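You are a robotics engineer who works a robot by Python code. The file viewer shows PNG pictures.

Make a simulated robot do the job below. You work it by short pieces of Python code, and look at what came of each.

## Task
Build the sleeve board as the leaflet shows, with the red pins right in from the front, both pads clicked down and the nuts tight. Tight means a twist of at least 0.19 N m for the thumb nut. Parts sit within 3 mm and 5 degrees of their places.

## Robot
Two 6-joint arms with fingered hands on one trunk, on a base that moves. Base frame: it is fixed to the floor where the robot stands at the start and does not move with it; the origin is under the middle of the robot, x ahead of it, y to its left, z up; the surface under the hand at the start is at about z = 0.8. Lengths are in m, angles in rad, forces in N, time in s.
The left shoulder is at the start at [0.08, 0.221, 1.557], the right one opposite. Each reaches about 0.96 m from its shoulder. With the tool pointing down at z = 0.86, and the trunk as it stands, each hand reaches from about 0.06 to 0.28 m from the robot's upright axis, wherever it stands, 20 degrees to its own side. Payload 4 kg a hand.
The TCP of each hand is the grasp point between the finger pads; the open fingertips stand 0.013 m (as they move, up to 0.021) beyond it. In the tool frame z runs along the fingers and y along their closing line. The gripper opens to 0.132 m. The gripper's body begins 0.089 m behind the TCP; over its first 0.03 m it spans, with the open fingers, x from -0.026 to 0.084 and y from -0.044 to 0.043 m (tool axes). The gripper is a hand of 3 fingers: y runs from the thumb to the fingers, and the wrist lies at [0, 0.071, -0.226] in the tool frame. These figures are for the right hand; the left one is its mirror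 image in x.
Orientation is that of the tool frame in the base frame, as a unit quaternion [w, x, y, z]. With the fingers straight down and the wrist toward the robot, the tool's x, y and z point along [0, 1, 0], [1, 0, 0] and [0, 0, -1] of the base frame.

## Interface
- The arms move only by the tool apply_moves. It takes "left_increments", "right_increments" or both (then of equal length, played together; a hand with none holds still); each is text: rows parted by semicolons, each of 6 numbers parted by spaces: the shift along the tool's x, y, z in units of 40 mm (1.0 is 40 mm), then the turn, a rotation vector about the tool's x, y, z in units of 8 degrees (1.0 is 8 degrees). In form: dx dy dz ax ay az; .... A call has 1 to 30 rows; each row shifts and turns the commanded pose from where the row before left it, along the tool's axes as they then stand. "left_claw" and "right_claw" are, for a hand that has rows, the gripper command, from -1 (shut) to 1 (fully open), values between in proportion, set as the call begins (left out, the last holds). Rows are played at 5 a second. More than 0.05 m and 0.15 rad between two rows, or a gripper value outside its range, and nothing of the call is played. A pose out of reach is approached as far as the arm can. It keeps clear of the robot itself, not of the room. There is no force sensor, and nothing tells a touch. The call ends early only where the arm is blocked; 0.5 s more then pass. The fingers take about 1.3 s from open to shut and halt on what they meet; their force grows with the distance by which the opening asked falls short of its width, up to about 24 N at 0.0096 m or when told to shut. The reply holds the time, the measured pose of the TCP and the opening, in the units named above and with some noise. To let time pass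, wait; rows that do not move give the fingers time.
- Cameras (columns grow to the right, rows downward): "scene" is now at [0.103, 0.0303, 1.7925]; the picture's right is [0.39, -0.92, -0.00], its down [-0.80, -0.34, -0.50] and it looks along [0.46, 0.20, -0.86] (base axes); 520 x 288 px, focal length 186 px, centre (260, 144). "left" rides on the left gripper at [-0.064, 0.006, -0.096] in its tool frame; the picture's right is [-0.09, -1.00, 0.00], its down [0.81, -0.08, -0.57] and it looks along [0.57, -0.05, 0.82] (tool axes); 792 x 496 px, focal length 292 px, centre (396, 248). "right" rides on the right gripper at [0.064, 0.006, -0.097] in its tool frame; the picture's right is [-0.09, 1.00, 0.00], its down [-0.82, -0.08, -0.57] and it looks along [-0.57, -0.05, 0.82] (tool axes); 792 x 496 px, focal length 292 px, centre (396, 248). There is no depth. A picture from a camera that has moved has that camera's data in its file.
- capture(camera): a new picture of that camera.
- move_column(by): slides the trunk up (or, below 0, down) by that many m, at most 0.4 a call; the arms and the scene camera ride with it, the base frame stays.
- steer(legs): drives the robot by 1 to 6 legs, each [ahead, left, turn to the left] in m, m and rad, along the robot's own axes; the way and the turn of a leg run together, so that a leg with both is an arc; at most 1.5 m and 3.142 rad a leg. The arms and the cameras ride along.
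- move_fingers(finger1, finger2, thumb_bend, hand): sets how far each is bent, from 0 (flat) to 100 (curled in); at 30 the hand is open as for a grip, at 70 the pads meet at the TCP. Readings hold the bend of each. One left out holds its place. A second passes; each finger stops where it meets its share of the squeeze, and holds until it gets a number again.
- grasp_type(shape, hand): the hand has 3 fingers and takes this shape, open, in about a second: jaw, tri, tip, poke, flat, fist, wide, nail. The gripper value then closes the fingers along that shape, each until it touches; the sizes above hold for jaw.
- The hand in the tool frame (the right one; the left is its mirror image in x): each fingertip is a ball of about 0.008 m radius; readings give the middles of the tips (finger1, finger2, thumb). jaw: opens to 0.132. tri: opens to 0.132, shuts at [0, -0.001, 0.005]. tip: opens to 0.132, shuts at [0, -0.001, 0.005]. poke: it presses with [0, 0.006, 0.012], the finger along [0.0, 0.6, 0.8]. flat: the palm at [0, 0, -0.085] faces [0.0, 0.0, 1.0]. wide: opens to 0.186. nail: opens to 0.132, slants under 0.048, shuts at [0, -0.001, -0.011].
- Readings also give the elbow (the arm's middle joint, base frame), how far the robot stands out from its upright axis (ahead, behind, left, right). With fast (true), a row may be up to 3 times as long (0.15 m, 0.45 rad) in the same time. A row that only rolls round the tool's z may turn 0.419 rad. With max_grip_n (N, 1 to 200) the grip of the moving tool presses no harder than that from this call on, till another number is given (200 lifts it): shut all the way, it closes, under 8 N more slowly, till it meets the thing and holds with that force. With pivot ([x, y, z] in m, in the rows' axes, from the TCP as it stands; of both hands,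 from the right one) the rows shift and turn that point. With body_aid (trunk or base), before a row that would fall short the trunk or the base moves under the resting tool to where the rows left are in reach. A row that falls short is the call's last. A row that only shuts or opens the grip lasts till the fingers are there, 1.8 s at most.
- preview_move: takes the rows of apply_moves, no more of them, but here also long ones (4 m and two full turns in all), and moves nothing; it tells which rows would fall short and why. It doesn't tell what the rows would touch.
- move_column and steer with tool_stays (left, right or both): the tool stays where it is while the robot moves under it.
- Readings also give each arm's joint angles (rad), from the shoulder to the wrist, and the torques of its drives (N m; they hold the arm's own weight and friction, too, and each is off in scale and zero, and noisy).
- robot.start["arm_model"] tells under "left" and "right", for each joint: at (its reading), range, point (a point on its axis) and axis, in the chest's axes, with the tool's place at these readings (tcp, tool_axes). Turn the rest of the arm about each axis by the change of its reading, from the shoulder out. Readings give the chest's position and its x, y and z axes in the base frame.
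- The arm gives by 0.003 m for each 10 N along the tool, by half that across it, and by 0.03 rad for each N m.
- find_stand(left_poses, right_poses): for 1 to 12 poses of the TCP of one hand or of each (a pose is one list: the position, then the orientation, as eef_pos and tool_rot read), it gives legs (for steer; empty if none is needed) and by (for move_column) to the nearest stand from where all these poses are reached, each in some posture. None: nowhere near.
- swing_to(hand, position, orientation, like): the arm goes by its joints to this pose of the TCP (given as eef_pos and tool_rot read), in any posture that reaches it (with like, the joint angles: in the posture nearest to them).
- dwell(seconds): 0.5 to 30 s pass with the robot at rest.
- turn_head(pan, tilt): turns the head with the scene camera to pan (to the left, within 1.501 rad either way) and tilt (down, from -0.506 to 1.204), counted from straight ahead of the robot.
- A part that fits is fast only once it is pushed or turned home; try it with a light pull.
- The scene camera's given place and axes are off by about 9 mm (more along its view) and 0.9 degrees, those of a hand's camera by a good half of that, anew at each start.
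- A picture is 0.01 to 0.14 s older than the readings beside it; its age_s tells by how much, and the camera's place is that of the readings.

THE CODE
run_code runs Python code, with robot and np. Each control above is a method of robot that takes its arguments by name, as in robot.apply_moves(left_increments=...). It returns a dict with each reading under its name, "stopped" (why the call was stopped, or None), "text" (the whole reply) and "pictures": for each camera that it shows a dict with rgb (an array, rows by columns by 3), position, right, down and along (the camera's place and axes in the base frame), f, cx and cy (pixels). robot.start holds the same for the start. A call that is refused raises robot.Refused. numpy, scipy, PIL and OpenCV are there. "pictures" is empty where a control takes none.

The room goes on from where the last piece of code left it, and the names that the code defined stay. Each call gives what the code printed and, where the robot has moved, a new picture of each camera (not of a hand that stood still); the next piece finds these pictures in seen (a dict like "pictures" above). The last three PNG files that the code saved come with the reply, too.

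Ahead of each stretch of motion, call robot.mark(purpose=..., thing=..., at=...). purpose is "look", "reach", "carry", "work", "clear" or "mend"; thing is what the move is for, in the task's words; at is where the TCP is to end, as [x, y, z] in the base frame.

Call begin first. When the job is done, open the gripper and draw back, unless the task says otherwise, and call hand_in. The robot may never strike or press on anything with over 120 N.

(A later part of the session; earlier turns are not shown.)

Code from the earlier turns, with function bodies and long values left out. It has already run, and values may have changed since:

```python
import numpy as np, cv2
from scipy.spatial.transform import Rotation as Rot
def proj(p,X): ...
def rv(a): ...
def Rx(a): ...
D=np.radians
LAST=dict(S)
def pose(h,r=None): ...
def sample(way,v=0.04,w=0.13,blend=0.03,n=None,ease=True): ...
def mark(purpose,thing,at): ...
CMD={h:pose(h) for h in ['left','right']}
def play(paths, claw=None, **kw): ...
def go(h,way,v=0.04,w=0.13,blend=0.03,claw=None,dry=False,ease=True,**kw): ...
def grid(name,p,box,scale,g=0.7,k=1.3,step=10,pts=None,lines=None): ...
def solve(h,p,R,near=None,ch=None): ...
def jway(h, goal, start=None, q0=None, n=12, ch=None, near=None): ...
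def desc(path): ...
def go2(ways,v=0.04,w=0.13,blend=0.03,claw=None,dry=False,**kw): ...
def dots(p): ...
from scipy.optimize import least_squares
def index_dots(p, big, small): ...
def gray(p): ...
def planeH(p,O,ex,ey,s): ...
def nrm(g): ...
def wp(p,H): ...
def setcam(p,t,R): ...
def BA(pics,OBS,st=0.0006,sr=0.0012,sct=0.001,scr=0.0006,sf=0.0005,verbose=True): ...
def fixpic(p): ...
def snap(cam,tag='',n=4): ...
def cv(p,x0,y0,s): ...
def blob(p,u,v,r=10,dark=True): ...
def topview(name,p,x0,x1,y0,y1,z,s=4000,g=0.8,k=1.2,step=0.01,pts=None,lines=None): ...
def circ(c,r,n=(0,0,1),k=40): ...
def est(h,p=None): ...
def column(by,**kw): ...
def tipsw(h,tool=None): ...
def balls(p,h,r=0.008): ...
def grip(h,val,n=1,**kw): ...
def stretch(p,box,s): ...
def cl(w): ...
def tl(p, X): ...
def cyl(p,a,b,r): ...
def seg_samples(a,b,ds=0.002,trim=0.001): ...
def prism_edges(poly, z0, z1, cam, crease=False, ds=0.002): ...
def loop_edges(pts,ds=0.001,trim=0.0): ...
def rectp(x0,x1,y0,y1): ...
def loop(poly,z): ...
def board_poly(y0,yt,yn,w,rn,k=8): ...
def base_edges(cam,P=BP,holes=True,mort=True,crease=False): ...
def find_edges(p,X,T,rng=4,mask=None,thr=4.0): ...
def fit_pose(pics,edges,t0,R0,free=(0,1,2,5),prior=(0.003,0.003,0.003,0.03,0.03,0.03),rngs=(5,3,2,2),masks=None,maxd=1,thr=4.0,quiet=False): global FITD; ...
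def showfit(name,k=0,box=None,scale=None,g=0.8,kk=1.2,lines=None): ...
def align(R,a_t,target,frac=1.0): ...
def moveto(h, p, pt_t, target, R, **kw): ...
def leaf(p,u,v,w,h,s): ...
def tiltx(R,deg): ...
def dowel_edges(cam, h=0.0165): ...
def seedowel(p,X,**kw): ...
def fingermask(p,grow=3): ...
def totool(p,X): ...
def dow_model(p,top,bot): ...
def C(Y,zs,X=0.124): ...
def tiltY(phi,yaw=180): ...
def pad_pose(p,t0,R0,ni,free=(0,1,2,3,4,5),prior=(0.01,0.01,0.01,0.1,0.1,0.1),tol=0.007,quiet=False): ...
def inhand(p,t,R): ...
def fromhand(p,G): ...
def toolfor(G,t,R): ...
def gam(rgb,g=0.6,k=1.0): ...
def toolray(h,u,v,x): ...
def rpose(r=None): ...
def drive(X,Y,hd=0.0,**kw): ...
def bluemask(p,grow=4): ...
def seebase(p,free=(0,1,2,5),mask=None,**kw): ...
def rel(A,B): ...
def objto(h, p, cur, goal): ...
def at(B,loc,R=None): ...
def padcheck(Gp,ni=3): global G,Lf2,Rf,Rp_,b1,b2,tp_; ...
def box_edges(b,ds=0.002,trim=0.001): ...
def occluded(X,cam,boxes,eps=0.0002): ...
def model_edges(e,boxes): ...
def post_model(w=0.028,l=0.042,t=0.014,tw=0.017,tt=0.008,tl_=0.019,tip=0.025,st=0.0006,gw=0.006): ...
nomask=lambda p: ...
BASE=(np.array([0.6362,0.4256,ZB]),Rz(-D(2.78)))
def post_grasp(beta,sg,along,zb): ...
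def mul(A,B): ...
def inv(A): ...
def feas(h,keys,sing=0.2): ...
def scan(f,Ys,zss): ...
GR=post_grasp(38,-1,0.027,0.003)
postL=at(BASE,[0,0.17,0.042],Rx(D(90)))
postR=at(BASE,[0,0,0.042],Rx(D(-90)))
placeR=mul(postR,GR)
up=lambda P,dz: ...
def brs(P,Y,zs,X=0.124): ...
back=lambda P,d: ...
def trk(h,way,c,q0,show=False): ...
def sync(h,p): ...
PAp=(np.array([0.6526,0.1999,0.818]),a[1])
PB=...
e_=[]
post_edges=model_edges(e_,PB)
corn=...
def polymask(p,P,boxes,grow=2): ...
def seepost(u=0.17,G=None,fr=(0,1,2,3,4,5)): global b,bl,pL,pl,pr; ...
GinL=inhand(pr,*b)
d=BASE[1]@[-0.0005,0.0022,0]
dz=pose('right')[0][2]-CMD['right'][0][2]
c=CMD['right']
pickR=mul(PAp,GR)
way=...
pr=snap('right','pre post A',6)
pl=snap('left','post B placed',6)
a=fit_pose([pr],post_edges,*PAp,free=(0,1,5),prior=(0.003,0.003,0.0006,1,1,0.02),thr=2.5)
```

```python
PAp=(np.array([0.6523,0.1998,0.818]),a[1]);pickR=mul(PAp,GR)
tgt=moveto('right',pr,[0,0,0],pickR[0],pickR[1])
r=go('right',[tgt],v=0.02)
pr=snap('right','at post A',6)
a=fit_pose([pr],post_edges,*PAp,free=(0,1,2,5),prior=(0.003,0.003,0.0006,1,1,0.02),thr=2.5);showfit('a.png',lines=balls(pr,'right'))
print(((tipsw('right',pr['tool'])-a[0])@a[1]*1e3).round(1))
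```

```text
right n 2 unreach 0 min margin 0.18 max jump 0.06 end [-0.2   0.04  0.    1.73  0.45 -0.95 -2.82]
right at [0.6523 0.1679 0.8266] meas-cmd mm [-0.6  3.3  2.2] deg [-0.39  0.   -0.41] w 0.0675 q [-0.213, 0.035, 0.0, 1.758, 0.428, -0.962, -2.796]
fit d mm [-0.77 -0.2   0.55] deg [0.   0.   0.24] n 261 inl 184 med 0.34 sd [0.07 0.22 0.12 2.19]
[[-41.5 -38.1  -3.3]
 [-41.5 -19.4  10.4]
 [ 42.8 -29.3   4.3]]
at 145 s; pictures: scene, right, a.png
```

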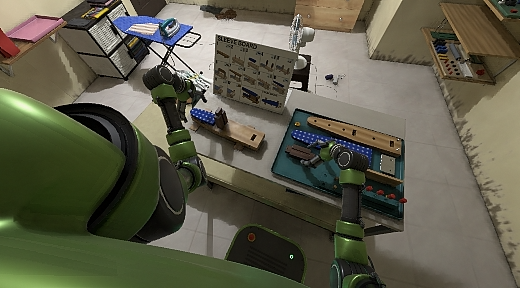

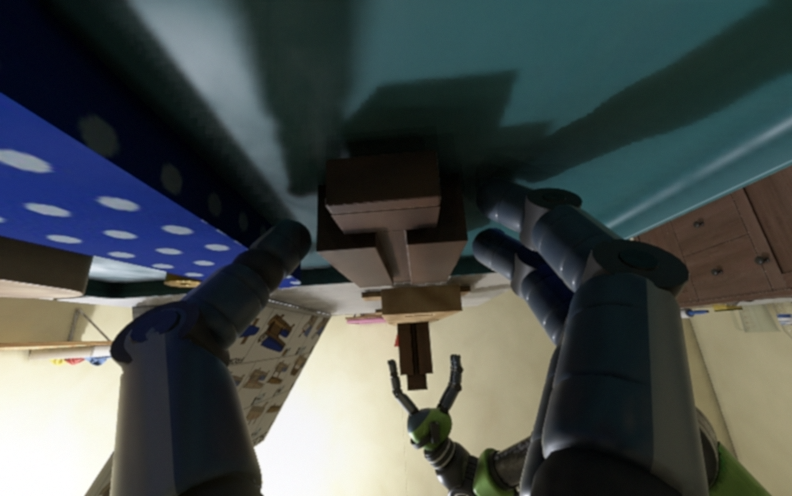

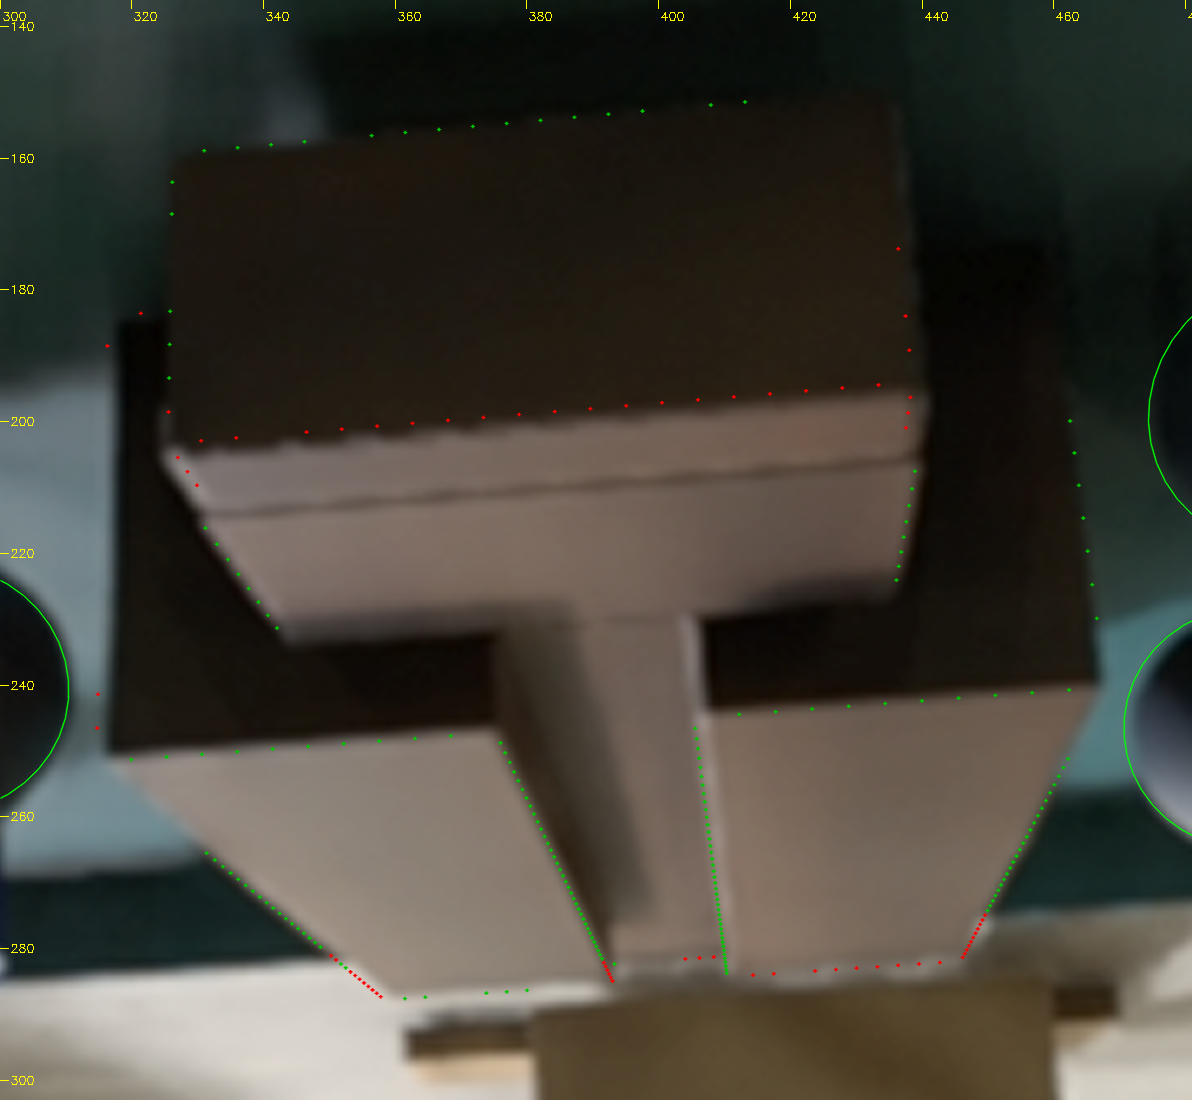

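```python
c=CMD['right']
r=go('right',[(c[0]+[-0.0004,0.002,-0.0006],c[1])])
r=grip('right',-1,max_grip_n=24)
pr0=snap('right','post A gripped',6)
a0=fit_pose([pr0],post_edges,*PAp,free=(0,1,2,3,4,5),prior=(0.003,0.003,0.001,0.01,0.01,0.02),thr=2.5)
rel(inhand(pr0,*a0),inv(GR));rel(inhand(pr0,*PAp),inv(GR))
mark('carry','second post',placeR[0])
c=CMD['right']
r=go('right',[up(c,0.012),(c[0]+[0,0.004,0.04],c[1])],v=0.02,blend=0.01)
pr=snap('right','post A lifted',6)
b=fit_pose([pr],post_edges,*fromhand(pr,inhand(pr0,*a0)),free=(0,1,2,3,4,5),prior=(0.003,0.003,0.003,0.05,0.05,0.05),rngs=(8,5,3,2,2),thr=2.5);showfit('a.png',lines=balls(pr,'right'))
print(((tipsw('right',pr['tool'])-b[0])@b[1]*1e3).round(1))
GinR=inhand(pr,*b);rel(GinR,inv(GR))
```

```text
right n 1 unreach 0 min margin 0.19 max jump 0.03 end [-0.21  0.04  0.    1.73  0.45 -0.95 -2.82]
right at [0.6517 0.1712 0.8247] meas-cmd mm [-0.9  4.6  0.9] deg [-0.3   0.07 -0.38] w 0.0682 q [-0.22, 0.035, 0.0, 1.754, 0.422, -0.96, -2.789]
right w 0.0517 [[0.0122, 0.0363, 0.0051], [-0.0121, 0.0346, 0.0052], [0.0, -0.0308, 0.0031]] [53.0, 53.0, 55.0] t 148.0
fit d mm [-1.69  1.1   0.72] deg [1.01 1.05 3.3 ] n 156 inl 91 med 0.48 sd [0.12 0.44 0.14 2.67 5.42 4.47]
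rel mm [ 0.2 -0.3  0.5] deg [1.16 0.86 3.07]
rel mm [ 1.9 -1.4 -0.3] deg [ 0.13 -0.17 -0.23]
right n 4 unreach 0 min margin 0.19 max jump 0.03 end [-0.21  0.07  0.    1.83  0.41 -1.05 -2.75]
right at [0.6526 0.176  0.8642] meas-cmd mm [0.  5.4 0.4] deg [-0.3  -0.12  0.16] w 0.0514 q [-0.229, 0.056, 0.0, 1.845, 0.394, -1.058, -2.738]
fit d mm [-1.54 -5.01  1.05] deg [-2.77  2.45 -2.31] n 186 inl 103 med 0.57 sd [0.11 0.55 0.16 3.28 6.53 4.89]
[[-34.8 -30.6  -9. ]
 [-33.8 -11.8   6.5]
 [ 31.7 -23.4   4.3]]
rel mm [-1.4 -5.3  1.5] deg [-1.48  3.42  0.73]
at 149 s; pictures: scene, right, a.png
```

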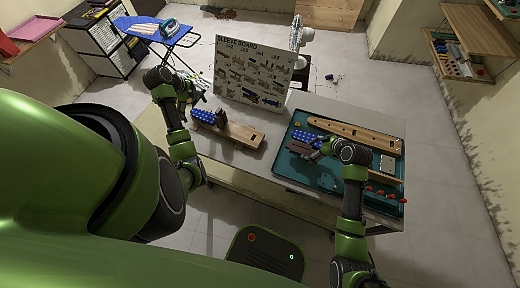

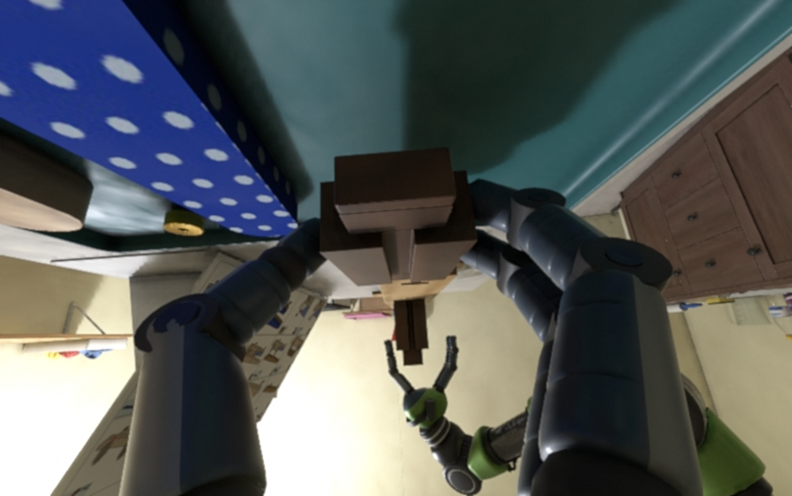

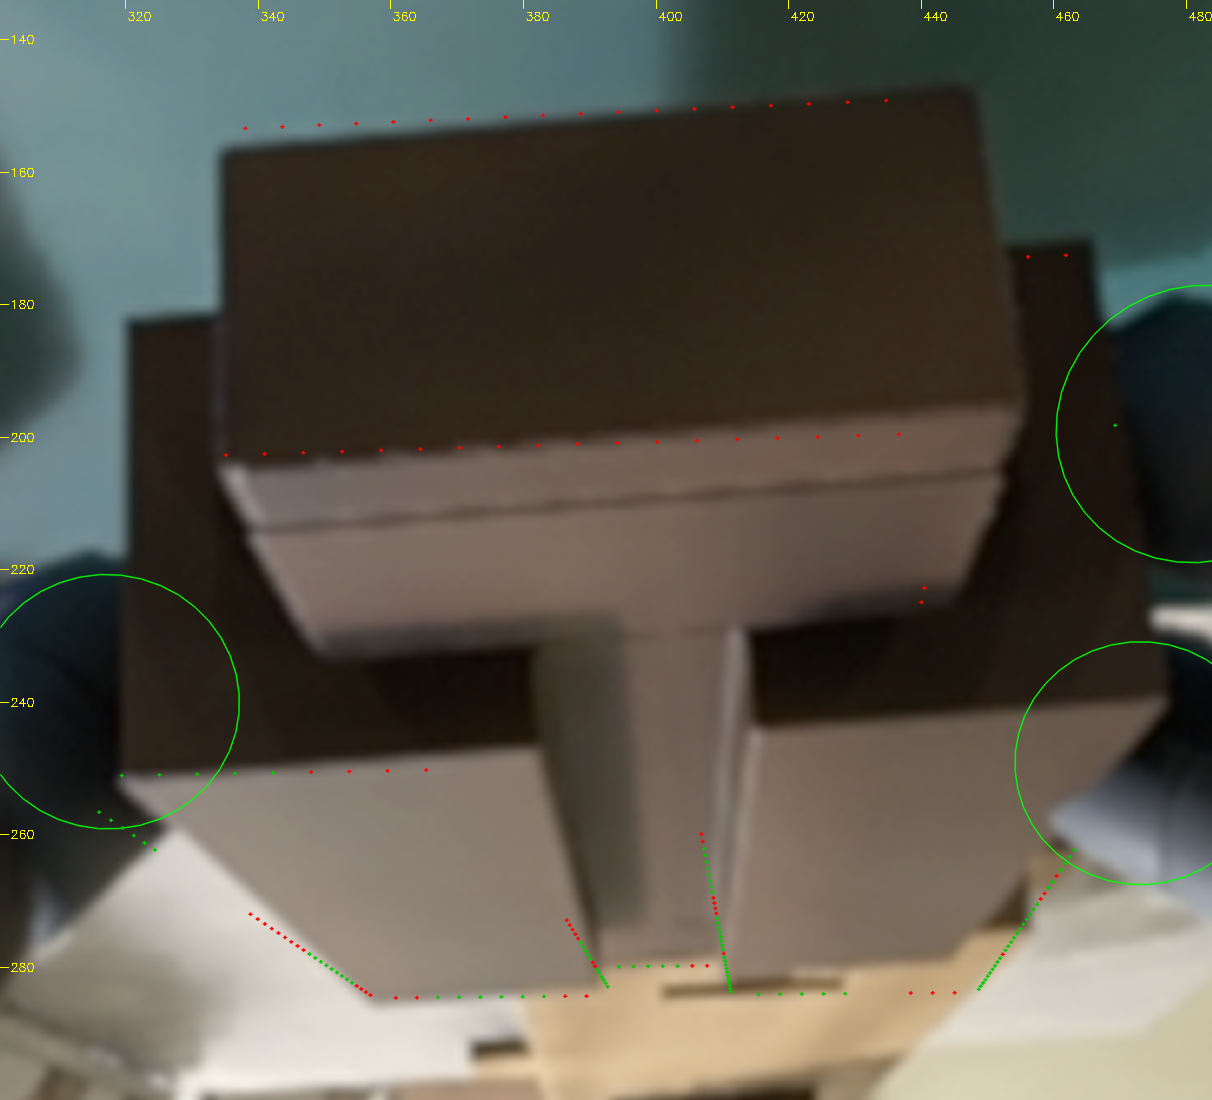

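```python
def pnp(p,uv,X,P0):
    uv=np.array(uv,float);X=np.array(X,float)
    def res(x): return (proj(p,P0[0]+x[:3]+X@(rv(x[3:])@P0[1]).T)-uv).ravel()
    s=least_squares(res,np.zeros(6),x_scale=0.001,loss='soft_l1');print('pnp res',s.fun.reshape(-1,2).round(1).tolist())
    return P0[0]+s.x[:3],rv(s.x[3:])@P0[1]
Z=np.array([(222,150),(971,87),(1021,405),(220,467),(127,320),(1091,239),(1168,698),(118,777),(540,748),(750,730),(372,1003),(950,957)])/6.63+[301.1,134.1]
a_,b_=0.0168,0.0077
X=[(a_,-.067,-b_),(-a_,-.067,-b_),(-a_,-.067,b_),(a_,-.067,b_),(.028,-.042,-.014),(-.028,-.042,-.014),(-.028,-.042,.014),(.028,-.042,.014),(.0055,-.042,.014),(-.0055,-.042,.014),(.028,.042,.014),(-.028,.042,.014)]
b=pnp(pr,Z,X,b);rel(inhand(pr,*b),inv(GR))
nomask=np.zeros((496,792),bool)
def post_model(tw=0.017,tt=0.008,sw=0.0168,st=0.0077,L=0.067,gw=0.0055):
    e=[]
    for (x,t) in e_:
        x=np.array(x,float)
        if abs(x[1])>0.0609:
            if abs(abs(x[0])-0.0164)<1e-6: x[0]=np.sign(x[0])*sw
            if abs(abs(x[2])-0.0074)<1e-6: x[2]=np.sign(x[2])*st
            if abs(abs(x[1])-0.067)<1e-6: x[1]=np.sign(x[1])*L
        e.append((x,t))
    B_=PB[:4]+[((-sw,-L,-st),(sw,L,st))]
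    return model_edges(e,B_)
post_edges=post_model()
b=fit_pose([pr],post_edges,*b,free=(0,1,2,3,4,5),prior=(0.003,0.003,0.003,0.05,0.05,0.05),rngs=(3,2,2),thr=2.0,masks=[nomask]);showfit('a.png',lines=balls(pr,'right'))
print(((tipsw('right',pr['tool'])-b[0])@b[1]*1e3).round(1))
GinR=inhand(pr,*b);rel(GinR,inv(GR))
```

```text
pnp res [[-0.4, -0.3], [0.4, 0.0], [-0.5, -0.1], [0.8, 0.0], [-0.4, -0.9], [0.1, -0.4], [-0.7, 0.3], [1.3, 0.6], [0.3, 0.1], [-0.6, 0.4], [-0.3, 0.1], [0.5, 0.2]]
rel mm [-1.4 -0.3 -1. ] deg [-1.17 -0.93 -2.06]
fit d mm [-0.02 -0.66  0.23] deg [-0.1   0.16  0.04] n 310 inl 239 med 0.42 sd [0.08 0.25 0.11 2.21 4.03 2.03]
[[-33.6 -36.8  -4.2]
 [-32.4 -17.8  11.1]
 [ 33.3 -26.2   4.2]]
rel mm [-1.5 -0.9 -0.7] deg [-1.27 -0.77 -2.02]
at 149 s; pictures: a.png
```

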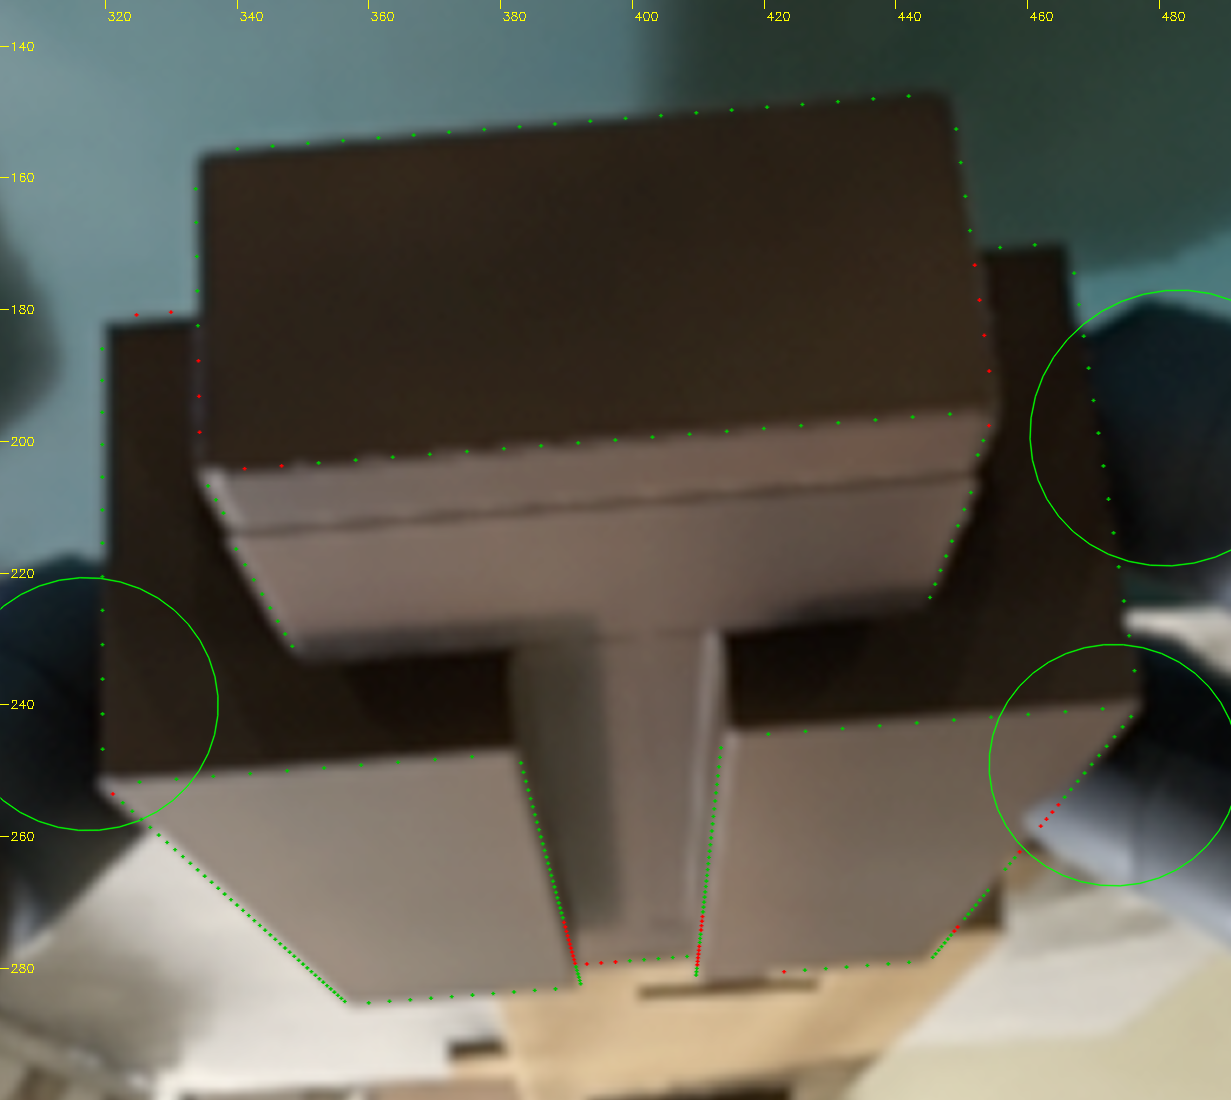

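```python
hovR=toolfor(GinR,*up(postR,0.045))
off=pr['tool'][0]-CMD['right'][0]
dY=0.37-rpose()[0][1]
g1=(hovR[0]+[0,-0.035-dY,0]-off,hovR[1])
way=[(np.array([0.648,0.178,0.915]),tiltY(10)),g1]
o=go('right',way,dry=True)
for P in sample([CMD['right']]+way):
    t,R=mul(P,GinR);W=t+corn@R.T;k=W[:,2].argmin();print(W[k].round(3),end=' ')
print(g1[0],dY)
```

```text
right n 14 unreach 0 min margin 0.12 max jump 0.15 end [-0.83  0.57  0.    1.28 -1.07 -1.77 -2.89]
[0.623 0.241 0.843] [0.622 0.24  0.846] [0.634 0.263 0.85 ] [0.633 0.259 0.853] [0.632 0.254 0.853] [0.631 0.247 0.85 ] [0.63  0.239 0.847] [0.628 0.23  0.845] [0.627 0.221 0.845] [0.625 0.211 0.846] [0.623 0.201 0.848] [0.622 0.19  0.852] [0.62  0.182 0.857] [0.619 0.178 0.859] [0.6391 0.1911 0.9554] 0.2010688721370533
at 149 s; pictures: none, as the robot has not moved
```

```python
r=go('right',way)
r=drive(rpose()[0][0],0.37,0.0)
pr=snap('right','post A near mortise',6);pl=snap('left','far',6);sync('right',pr);sync('left',pl)
b=fit_pose([pr],post_edges,*fromhand(pr,GinR),free=(0,1,2,3,4,5),prior=(0.002,0.002,0.002,0.03,0.03,0.03),rngs=(4,3,2,2),thr=2.0,masks=[nomask]);rel(inhand(pr,*b),GinR);showfit('a.png')
postLp=postL
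bb=seebase(pr,holes=False,mask=polymask(pr,b,PB)|polymask(pr,postLp,PB,4));rel(bb,BASE);showfit('b.png')
rel(at(b,[0,0.067,0]),bb)
```

```text
right n 14 unreach 0 min margin 0.12 max jump 0.15 end [-0.83  0.57  0.    1.28 -1.07 -1.77 -2.89]
right at [0.639  0.1959 0.9554] meas-cmd mm [-0.1  4.8 -0. ] deg [-0.32  0.19 -0.13] w 0.0514 q [-0.845, 0.569, 0.0, 1.279, -1.073, -1.782, -2.889]
robot [0.12   0.3738] -0.34 None
left at [0.6222 0.9215 0.9194] meas-cmd mm [ 1.7 -0.3 -0.6] deg [-0.26 -0.02 -0.09] w 0.1194 q [0.78, 0.384, 0.0, 1.716, 0.571, -1.648, 2.337]
right at [0.6396 0.401  0.9553] meas-cmd mm [ 2.9  3.  -0.1] deg [-0.1   0.14  0.19] w 0.0514 q [-0.845, 0.569, 0.0, 1.281, -1.073, -1.782, -2.889]
fit d mm [ 0.24  0.3  -0.35] deg [ 1.25 -0.18 -0.19] n 313 inl 220 med 0.46 sd [0.09 0.11 0.24 2.38 1.95 5.92]
rel mm [0.2 0.3 0.3] deg [ 1.26  0.18 -0.12]
fit d mm [-0.12  0.56 -0.16] deg [0.   0.   0.02] n 318 inl 262 med 0.2 sd [0.09 0.14 0.3  1.39]
rel mm [-0.1  0.6 -0.2] deg [0.   0.   0.02]
rel mm [  2.2 -30.9  19.2] deg [-88.86  -0.09   0.14]
at 155 s; pictures: scene, right, left, a.png, b.png
```

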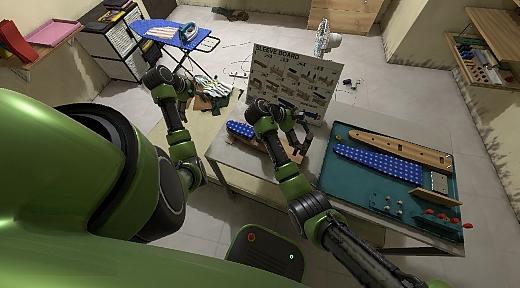

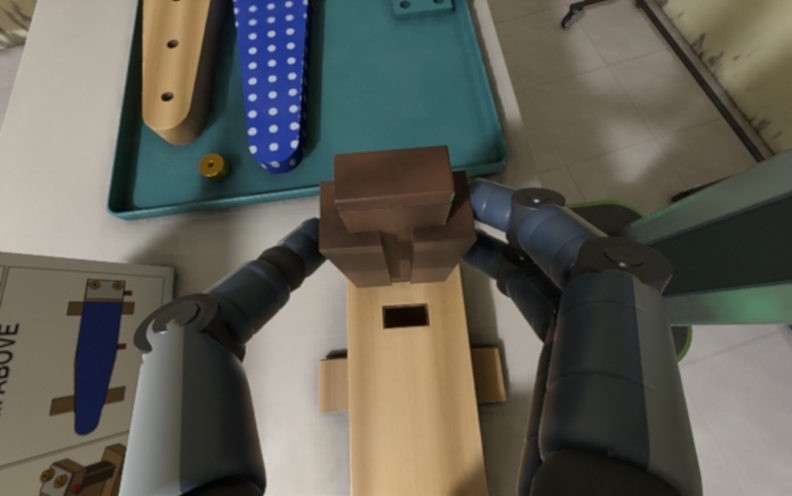

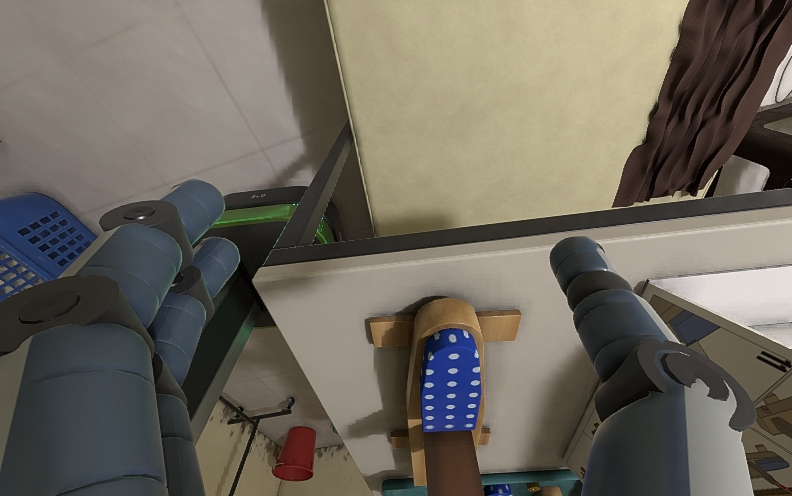

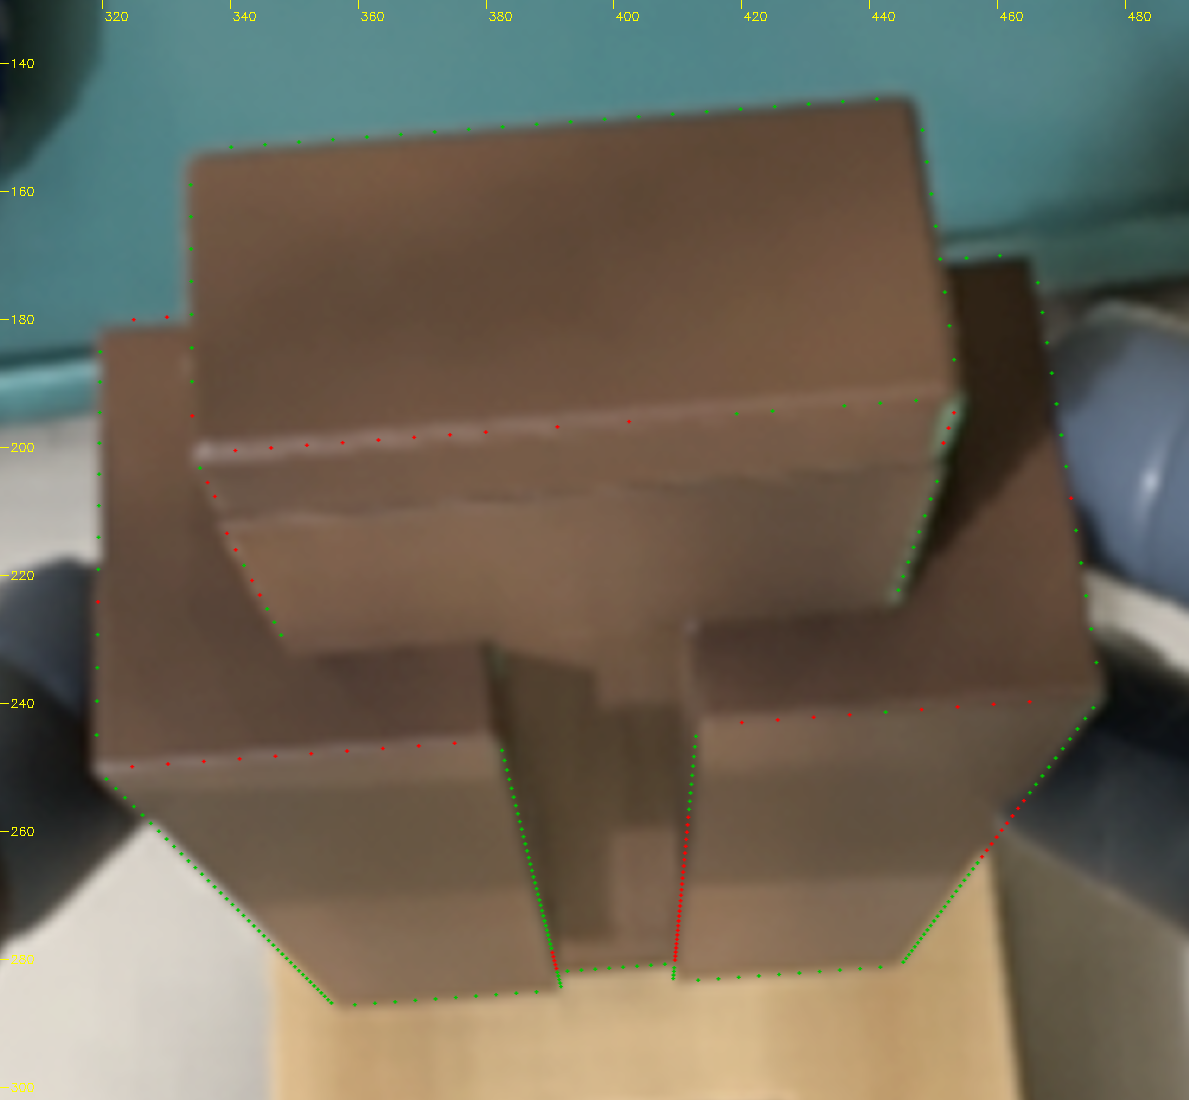

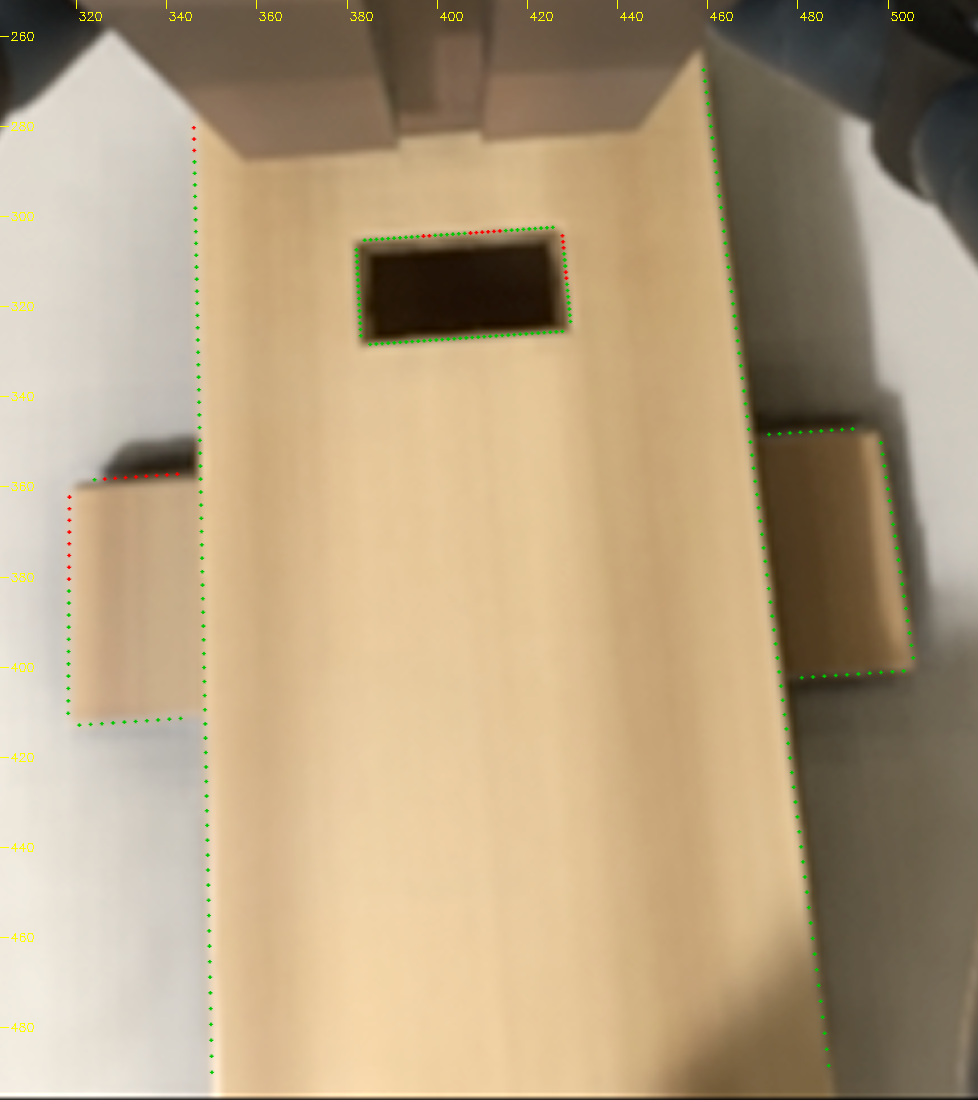

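```python
GinR=inhand(pr,*b)
def mort_edges(cam,u=0.0): return loop_edges(loop(rectp(-0.0176,0.0176,u-0.0086,u+0.0086),0),0.001,0.001)
bm=fit_pose([pr],mort_edges,*bb,free=(0,1),masks=[nomask]);rel(bm,bb)
mk=polymask(pr,b,PB)|polymask(pr,postLp,PB,4)
bf=fit_pose([pr],lambda c:base_edges(c,holes=False,mort=False),*bb,free=(0,1,5),masks=[mk|fingermask(pr)]);rel(bf,bm)
Off_f=mul(inv(bf),bm)
BASE=(np.r_[(bm[0][:2]+bb[0][:2])/2,0.8397],bb[1])
postR=at(BASE,[0,0,0.042],Rx(D(-90)))
tgt=objto('right',pr,b,up(postR,0.028))
r=go('right',[(tgt[0]+[0,-0.002,0.010],tgt[1]),tgt],v=0.015,blend=0.008)
def seepostR():
    global pr,b,bf
    pr=snap('right','post A',6)
    b=fit_pose([pr],post_edges,*fromhand(pr,GinR),free=(0,1,2,3,4,5),prior=(0.002,0.002,0.002,0.03,0.03,0.03),rngs=(4,3,2,2),thr=2.0,masks=[nomask],quiet=True);rel(inhand(pr,*b),GinR)
    mk=polymask(pr,b,PB)|polymask(pr,postLp,PB,4)
    bf=fit_pose([pr],lambda c:base_edges(c,holes=False,mort=False),*BASE,free=(0,1,5),masks=[mk|fingermask(pr)]);bf=mul(bf,Off_f)
    print('tip vs seen',end=' ');rel(at(b,[0,0.067,0]),bf);print('tip vs BASE',end=' ');rel(at(b,[0,0.067,0]),BASE)
seepostR();showfit('b.png')
```

```text
fit d mm [0.29 0.06 0.  ] deg [0. 0. 0.] n 96 inl 86 med 0.42 sd [0.3  0.22]
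rel mm [0.3 0.1 0. ] deg [0. 0. 0.]
fit d mm [-0.06 -0.12  0.  ] deg [ 0.    0.   -0.05] n 222 inl 194 med 0.15 sd [0.1 0.2 1.5]
rel mm [-0.3 -0.2  0. ] deg [ 0.    0.   -0.05]
right n 4 unreach 0 min margin 0.14 max jump 0.07 end [-0.88  0.66  0.    1.07 -1.07 -1.75 -2.77]
right at [0.6382 0.4326 0.939 ] meas-cmd mm [-0.8 -0.8 -0.1] deg [-0.02  0.01  0.12] w 0.0509 q [-0.885, 0.646, 0.0, 1.089, -1.072, -1.768, -2.78]
rel mm [0.8 0.3 0.2] deg [1.47 0.73 0.52]
fit d mm [-0.51 -1.57  0.  ] deg [ 0.    0.   -0.03] n 216 inl 186 med 0.21 sd [0.13 0.16 1.57]
tip vs seen rel mm [-0.4  2.6  2.8] deg [-88.52   0.92  -0.19]
tip vs BASE rel mm [-0.5  1.2  2.8] deg [-88.52   0.91  -0.17]
at 157 s; pictures: scene, right, b.png
```

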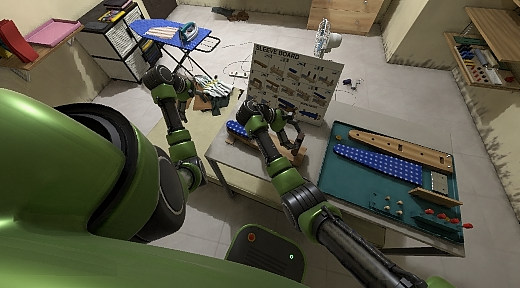

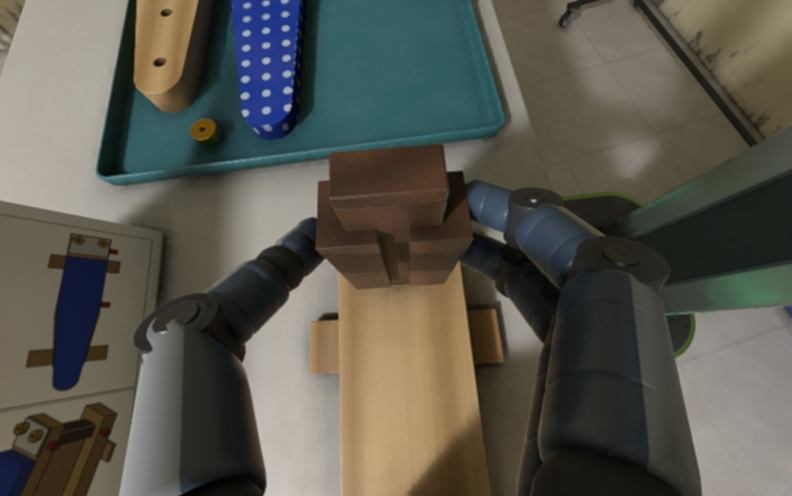

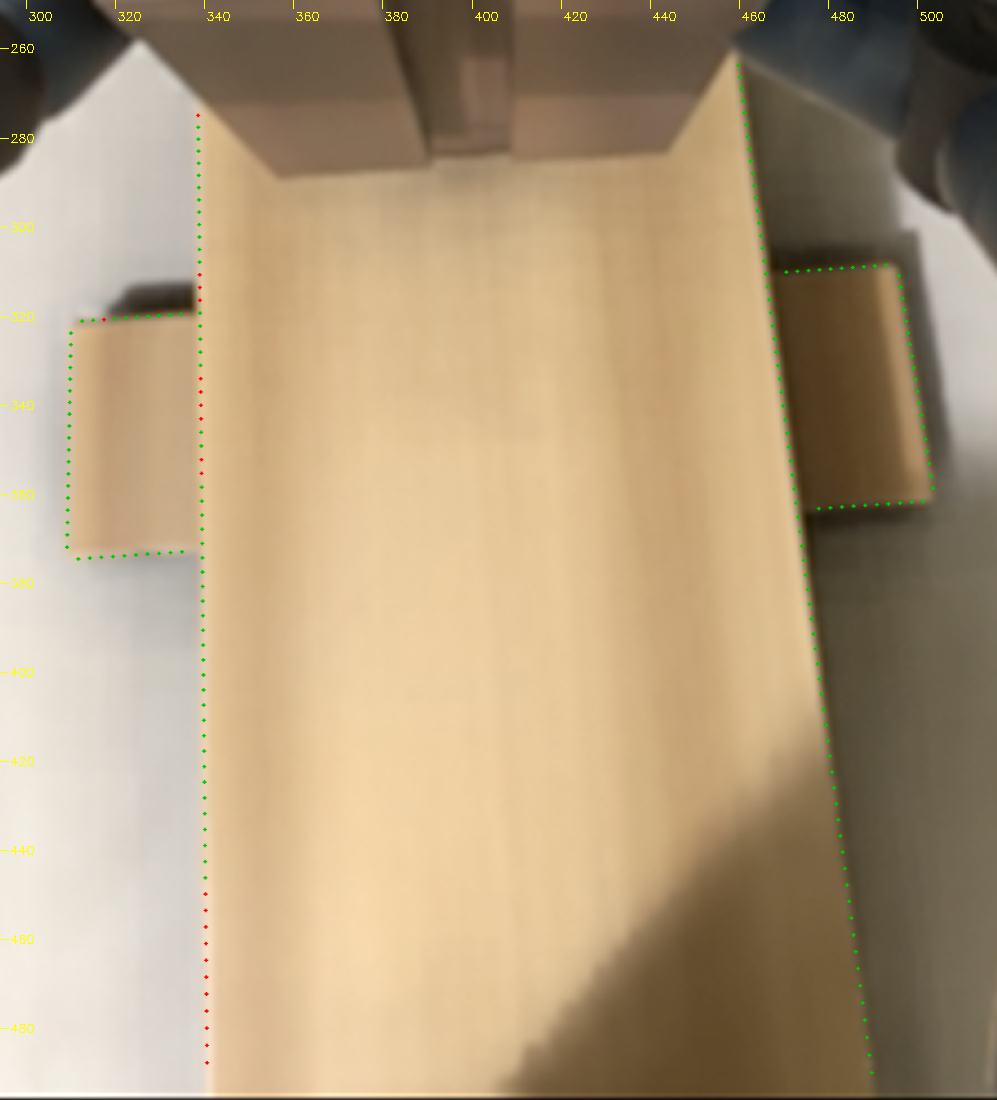

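```python
b2=fit_pose([pr],post_edges,*b,free=(0,1,2,3,4,5),prior=(0.002,0.002,0.002,0.03,0.03,0.03),rngs=(3,2,2),thr=2.0,masks=[nomask]);showfit('a.png',lines=balls(pr,'right'))
rel(at(b2,[0,0.067,0]),bf)
print(((tipsw('right',pr['tool'])-b2[0])@b2[1]*1e3).round(1),LAST['right_fingertips'])
```

```text
fit d mm [-0.01  0.01  0.02] deg [0.   0.   0.01] n 319 inl 216 med 0.44 sd [0.09 0.09 0.29 1.97 2.18 4.92]
rel mm [-0.4  2.7  2.8] deg [-88.52   0.91  -0.18]
[[-33.6 -37.3  -3.1]
 [-33.2 -18.4  10.3]
 [ 34.3 -26.6   4.5]] [[0.012, 0.0351, 0.0047], [-0.0112, 0.0341, 0.0052], [0.0004, -0.0331, 0.0039]]
at 157 s; pictures: a.png
```

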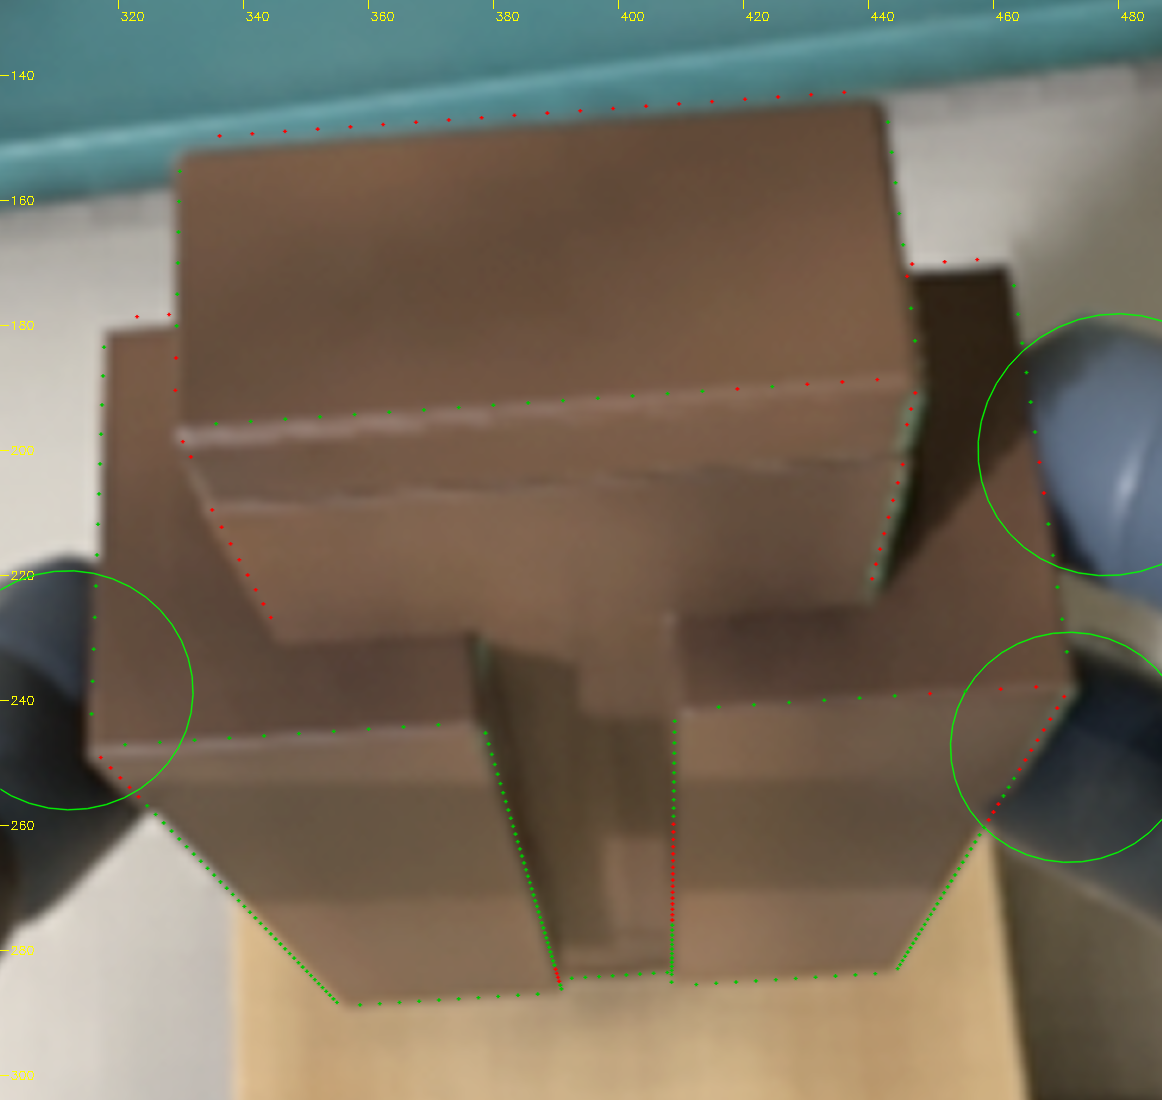

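```python
cur=(b2[0]+[0,0.0001,0],Rx(D(-0.3))@b2[1])
goal=at((np.r_[bf[0][:2],0.8397],bf[1]),[0,0,0.042+0.0275],Rx(D(-90)))
tgt=objto('right',pr,cur,goal)
GinR=inhand(pr,*b2)
r=go('right',[tgt],v=0.004,w=0.03)
seepostR()
```

```text
right n 1 unreach 0 min margin 0.23 max jump 0.04 end [-0.88  0.66  0.    1.05 -1.09 -1.75 -2.77]
right at [0.6394 0.4322 0.9401] meas-cmd mm [ 0.9 -0.8  1.4] deg [ 0.29 -0.   -0.02] w 0.0509 q [-0.888, 0.642, 0.0, 1.087, -1.087, -1.763, -2.787]
rel mm [ 0.  -0.1  0. ] deg [-0.3   0.66 -0.  ]
fit d mm [ 0.3  -1.41  0.  ] deg [0.   0.   0.13] n 215 inl 196 med 0.19 sd [0.12 0.17 1.53]
tip vs seen rel mm [ 0.7 -0.3  3.9] deg [-89.77   0.75  -0.53]
tip vs BASE rel mm [ 1.4 -1.5  3.9] deg [-89.77   0.61  -0.4 ]
at 157 s; pictures: scene
```

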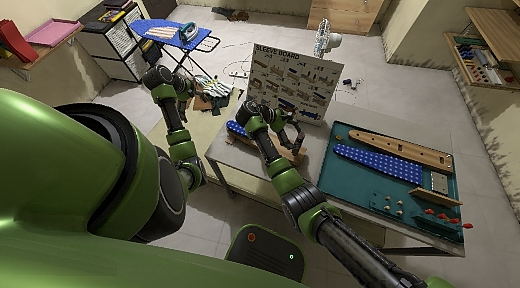

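```python
goal=at((np.r_[bf[0][:2],0.8397],bf[1]),[0,0,0.042+0.0205],Rx(D(-90)));rel(b,goal)
cur=(b[0],rv(0.6*Rot.from_matrix(b[1]@goal[1].T).as_rotvec())@goal[1])
tipc=at(b,[0,0.067,0])[0];cur=(tipc-cur[1]@[0,0.067,0],cur[1])
tgt=objto('right',pr,cur,goal)
r=go('right',[(np.r_[tgt[0][:2],CMD['right'][0][2]-0.002],tgt[1]),tgt],v=0.003,blend=0.001,ease=False)
seepostR()
```

```text
rel mm [ 0.8 -8.4 -0.6] deg [0.23 0.81 0.14]
right n 3 unreach 0 min margin 0.23 max jump 0.04 end [-0.89  0.65  0.    1.03 -1.09 -1.73 -2.76]
right at [0.6371 0.4338 0.9306] meas-cmd mm [-0.6  0.1  0.4] deg [-0.22  0.1  -0.1 ] w 0.0509 q [-0.894, 0.639, 0.0, 1.063, -1.093, -1.747, -2.77]
rel mm [ 0.  -0.1  0.1] deg [-0.39  0.62  0.02]
fit d mm [-0.79 -0.59  0.  ] deg [ 0.    0.   -0.05] n 208 inl 192 med 0.17 sd [0.13 0.18 1.61]
tip vs seen rel mm [-0.  -0.7 -5.5] deg [-90.5    0.12  -0.11]
tip vs BASE rel mm [-0.5 -1.1 -5.5] deg [-90.5    0.12  -0.11]
at 158 s; pictures: scene, right
```

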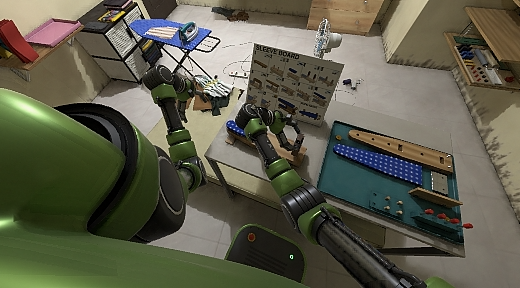

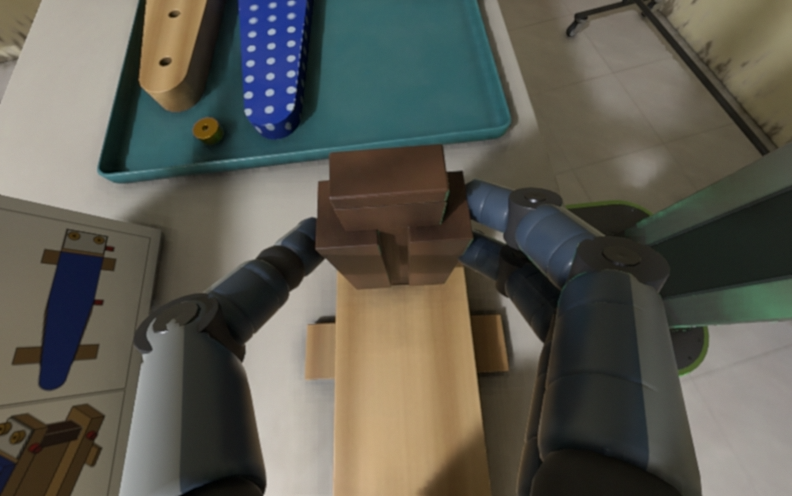

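```python
c=CMD['right']
r=go('right',[(c[0]+[0,0.0003,-0.007],c[1])],v=0.004,ease=False)
dz=pose('right')[0][2]-CMD['right'][0][2];print(dz)
if dz<0.003:
    c=CMD['right']
    r=go('right',[(c[0]+[0,0,-0.0125-0.004],c[1])],v=0.006,ease=False)
seepostR()
pl=snap('left','x',4);ps=snap('scene','x',4)
grid('a.png',ps,(220,90,320,180),10,g=0.7)
```

```text
right n 2 unreach 0 min margin 0.25 max jump 0.04 end [-0.89  0.65  0.    1.01 -1.08 -1.72 -2.74]
right at [0.6371 0.4331 0.925 ] meas-cmd mm [-0.6 -0.9  1.8] deg [-0.22  0.1  -0.1 ] w 0.0509 q [-0.894, 0.637, 0.0, 1.045, -1.089, -1.738, -2.754]
0.0017547596310450997
right n 3 unreach 0 min margin 0.28 max jump 0.05 end [-0.89  0.65  0.    0.96 -1.08 -1.7  -2.69]
right at [0.6373 0.433  0.9109] meas-cmd mm [-0.4 -0.9  4.2] deg [-0.45 -0.19 -0.03] w 0.0509 q [-0.892, 0.642, 0.0, 0.993, -1.086, -1.716, -2.714]
rel mm [-0.2 -0.8  0.4] deg [-0.22  0.6   0.24]
fit d mm [-0.84 -0.85  0.  ] deg [0.   0.   0.03] n 194 inl 181 med 0.18 sd [0.12 0.17 1.54]
tip vs seen rel mm [ -0.1  -1.  -24.2] deg [-90.45   0.16  -0.08]
tip vs BASE rel mm [ -0.5  -1.7 -24.2] deg [-90.45   0.1   -0.02]
at 160 s; pictures: scene, right, a.png
```

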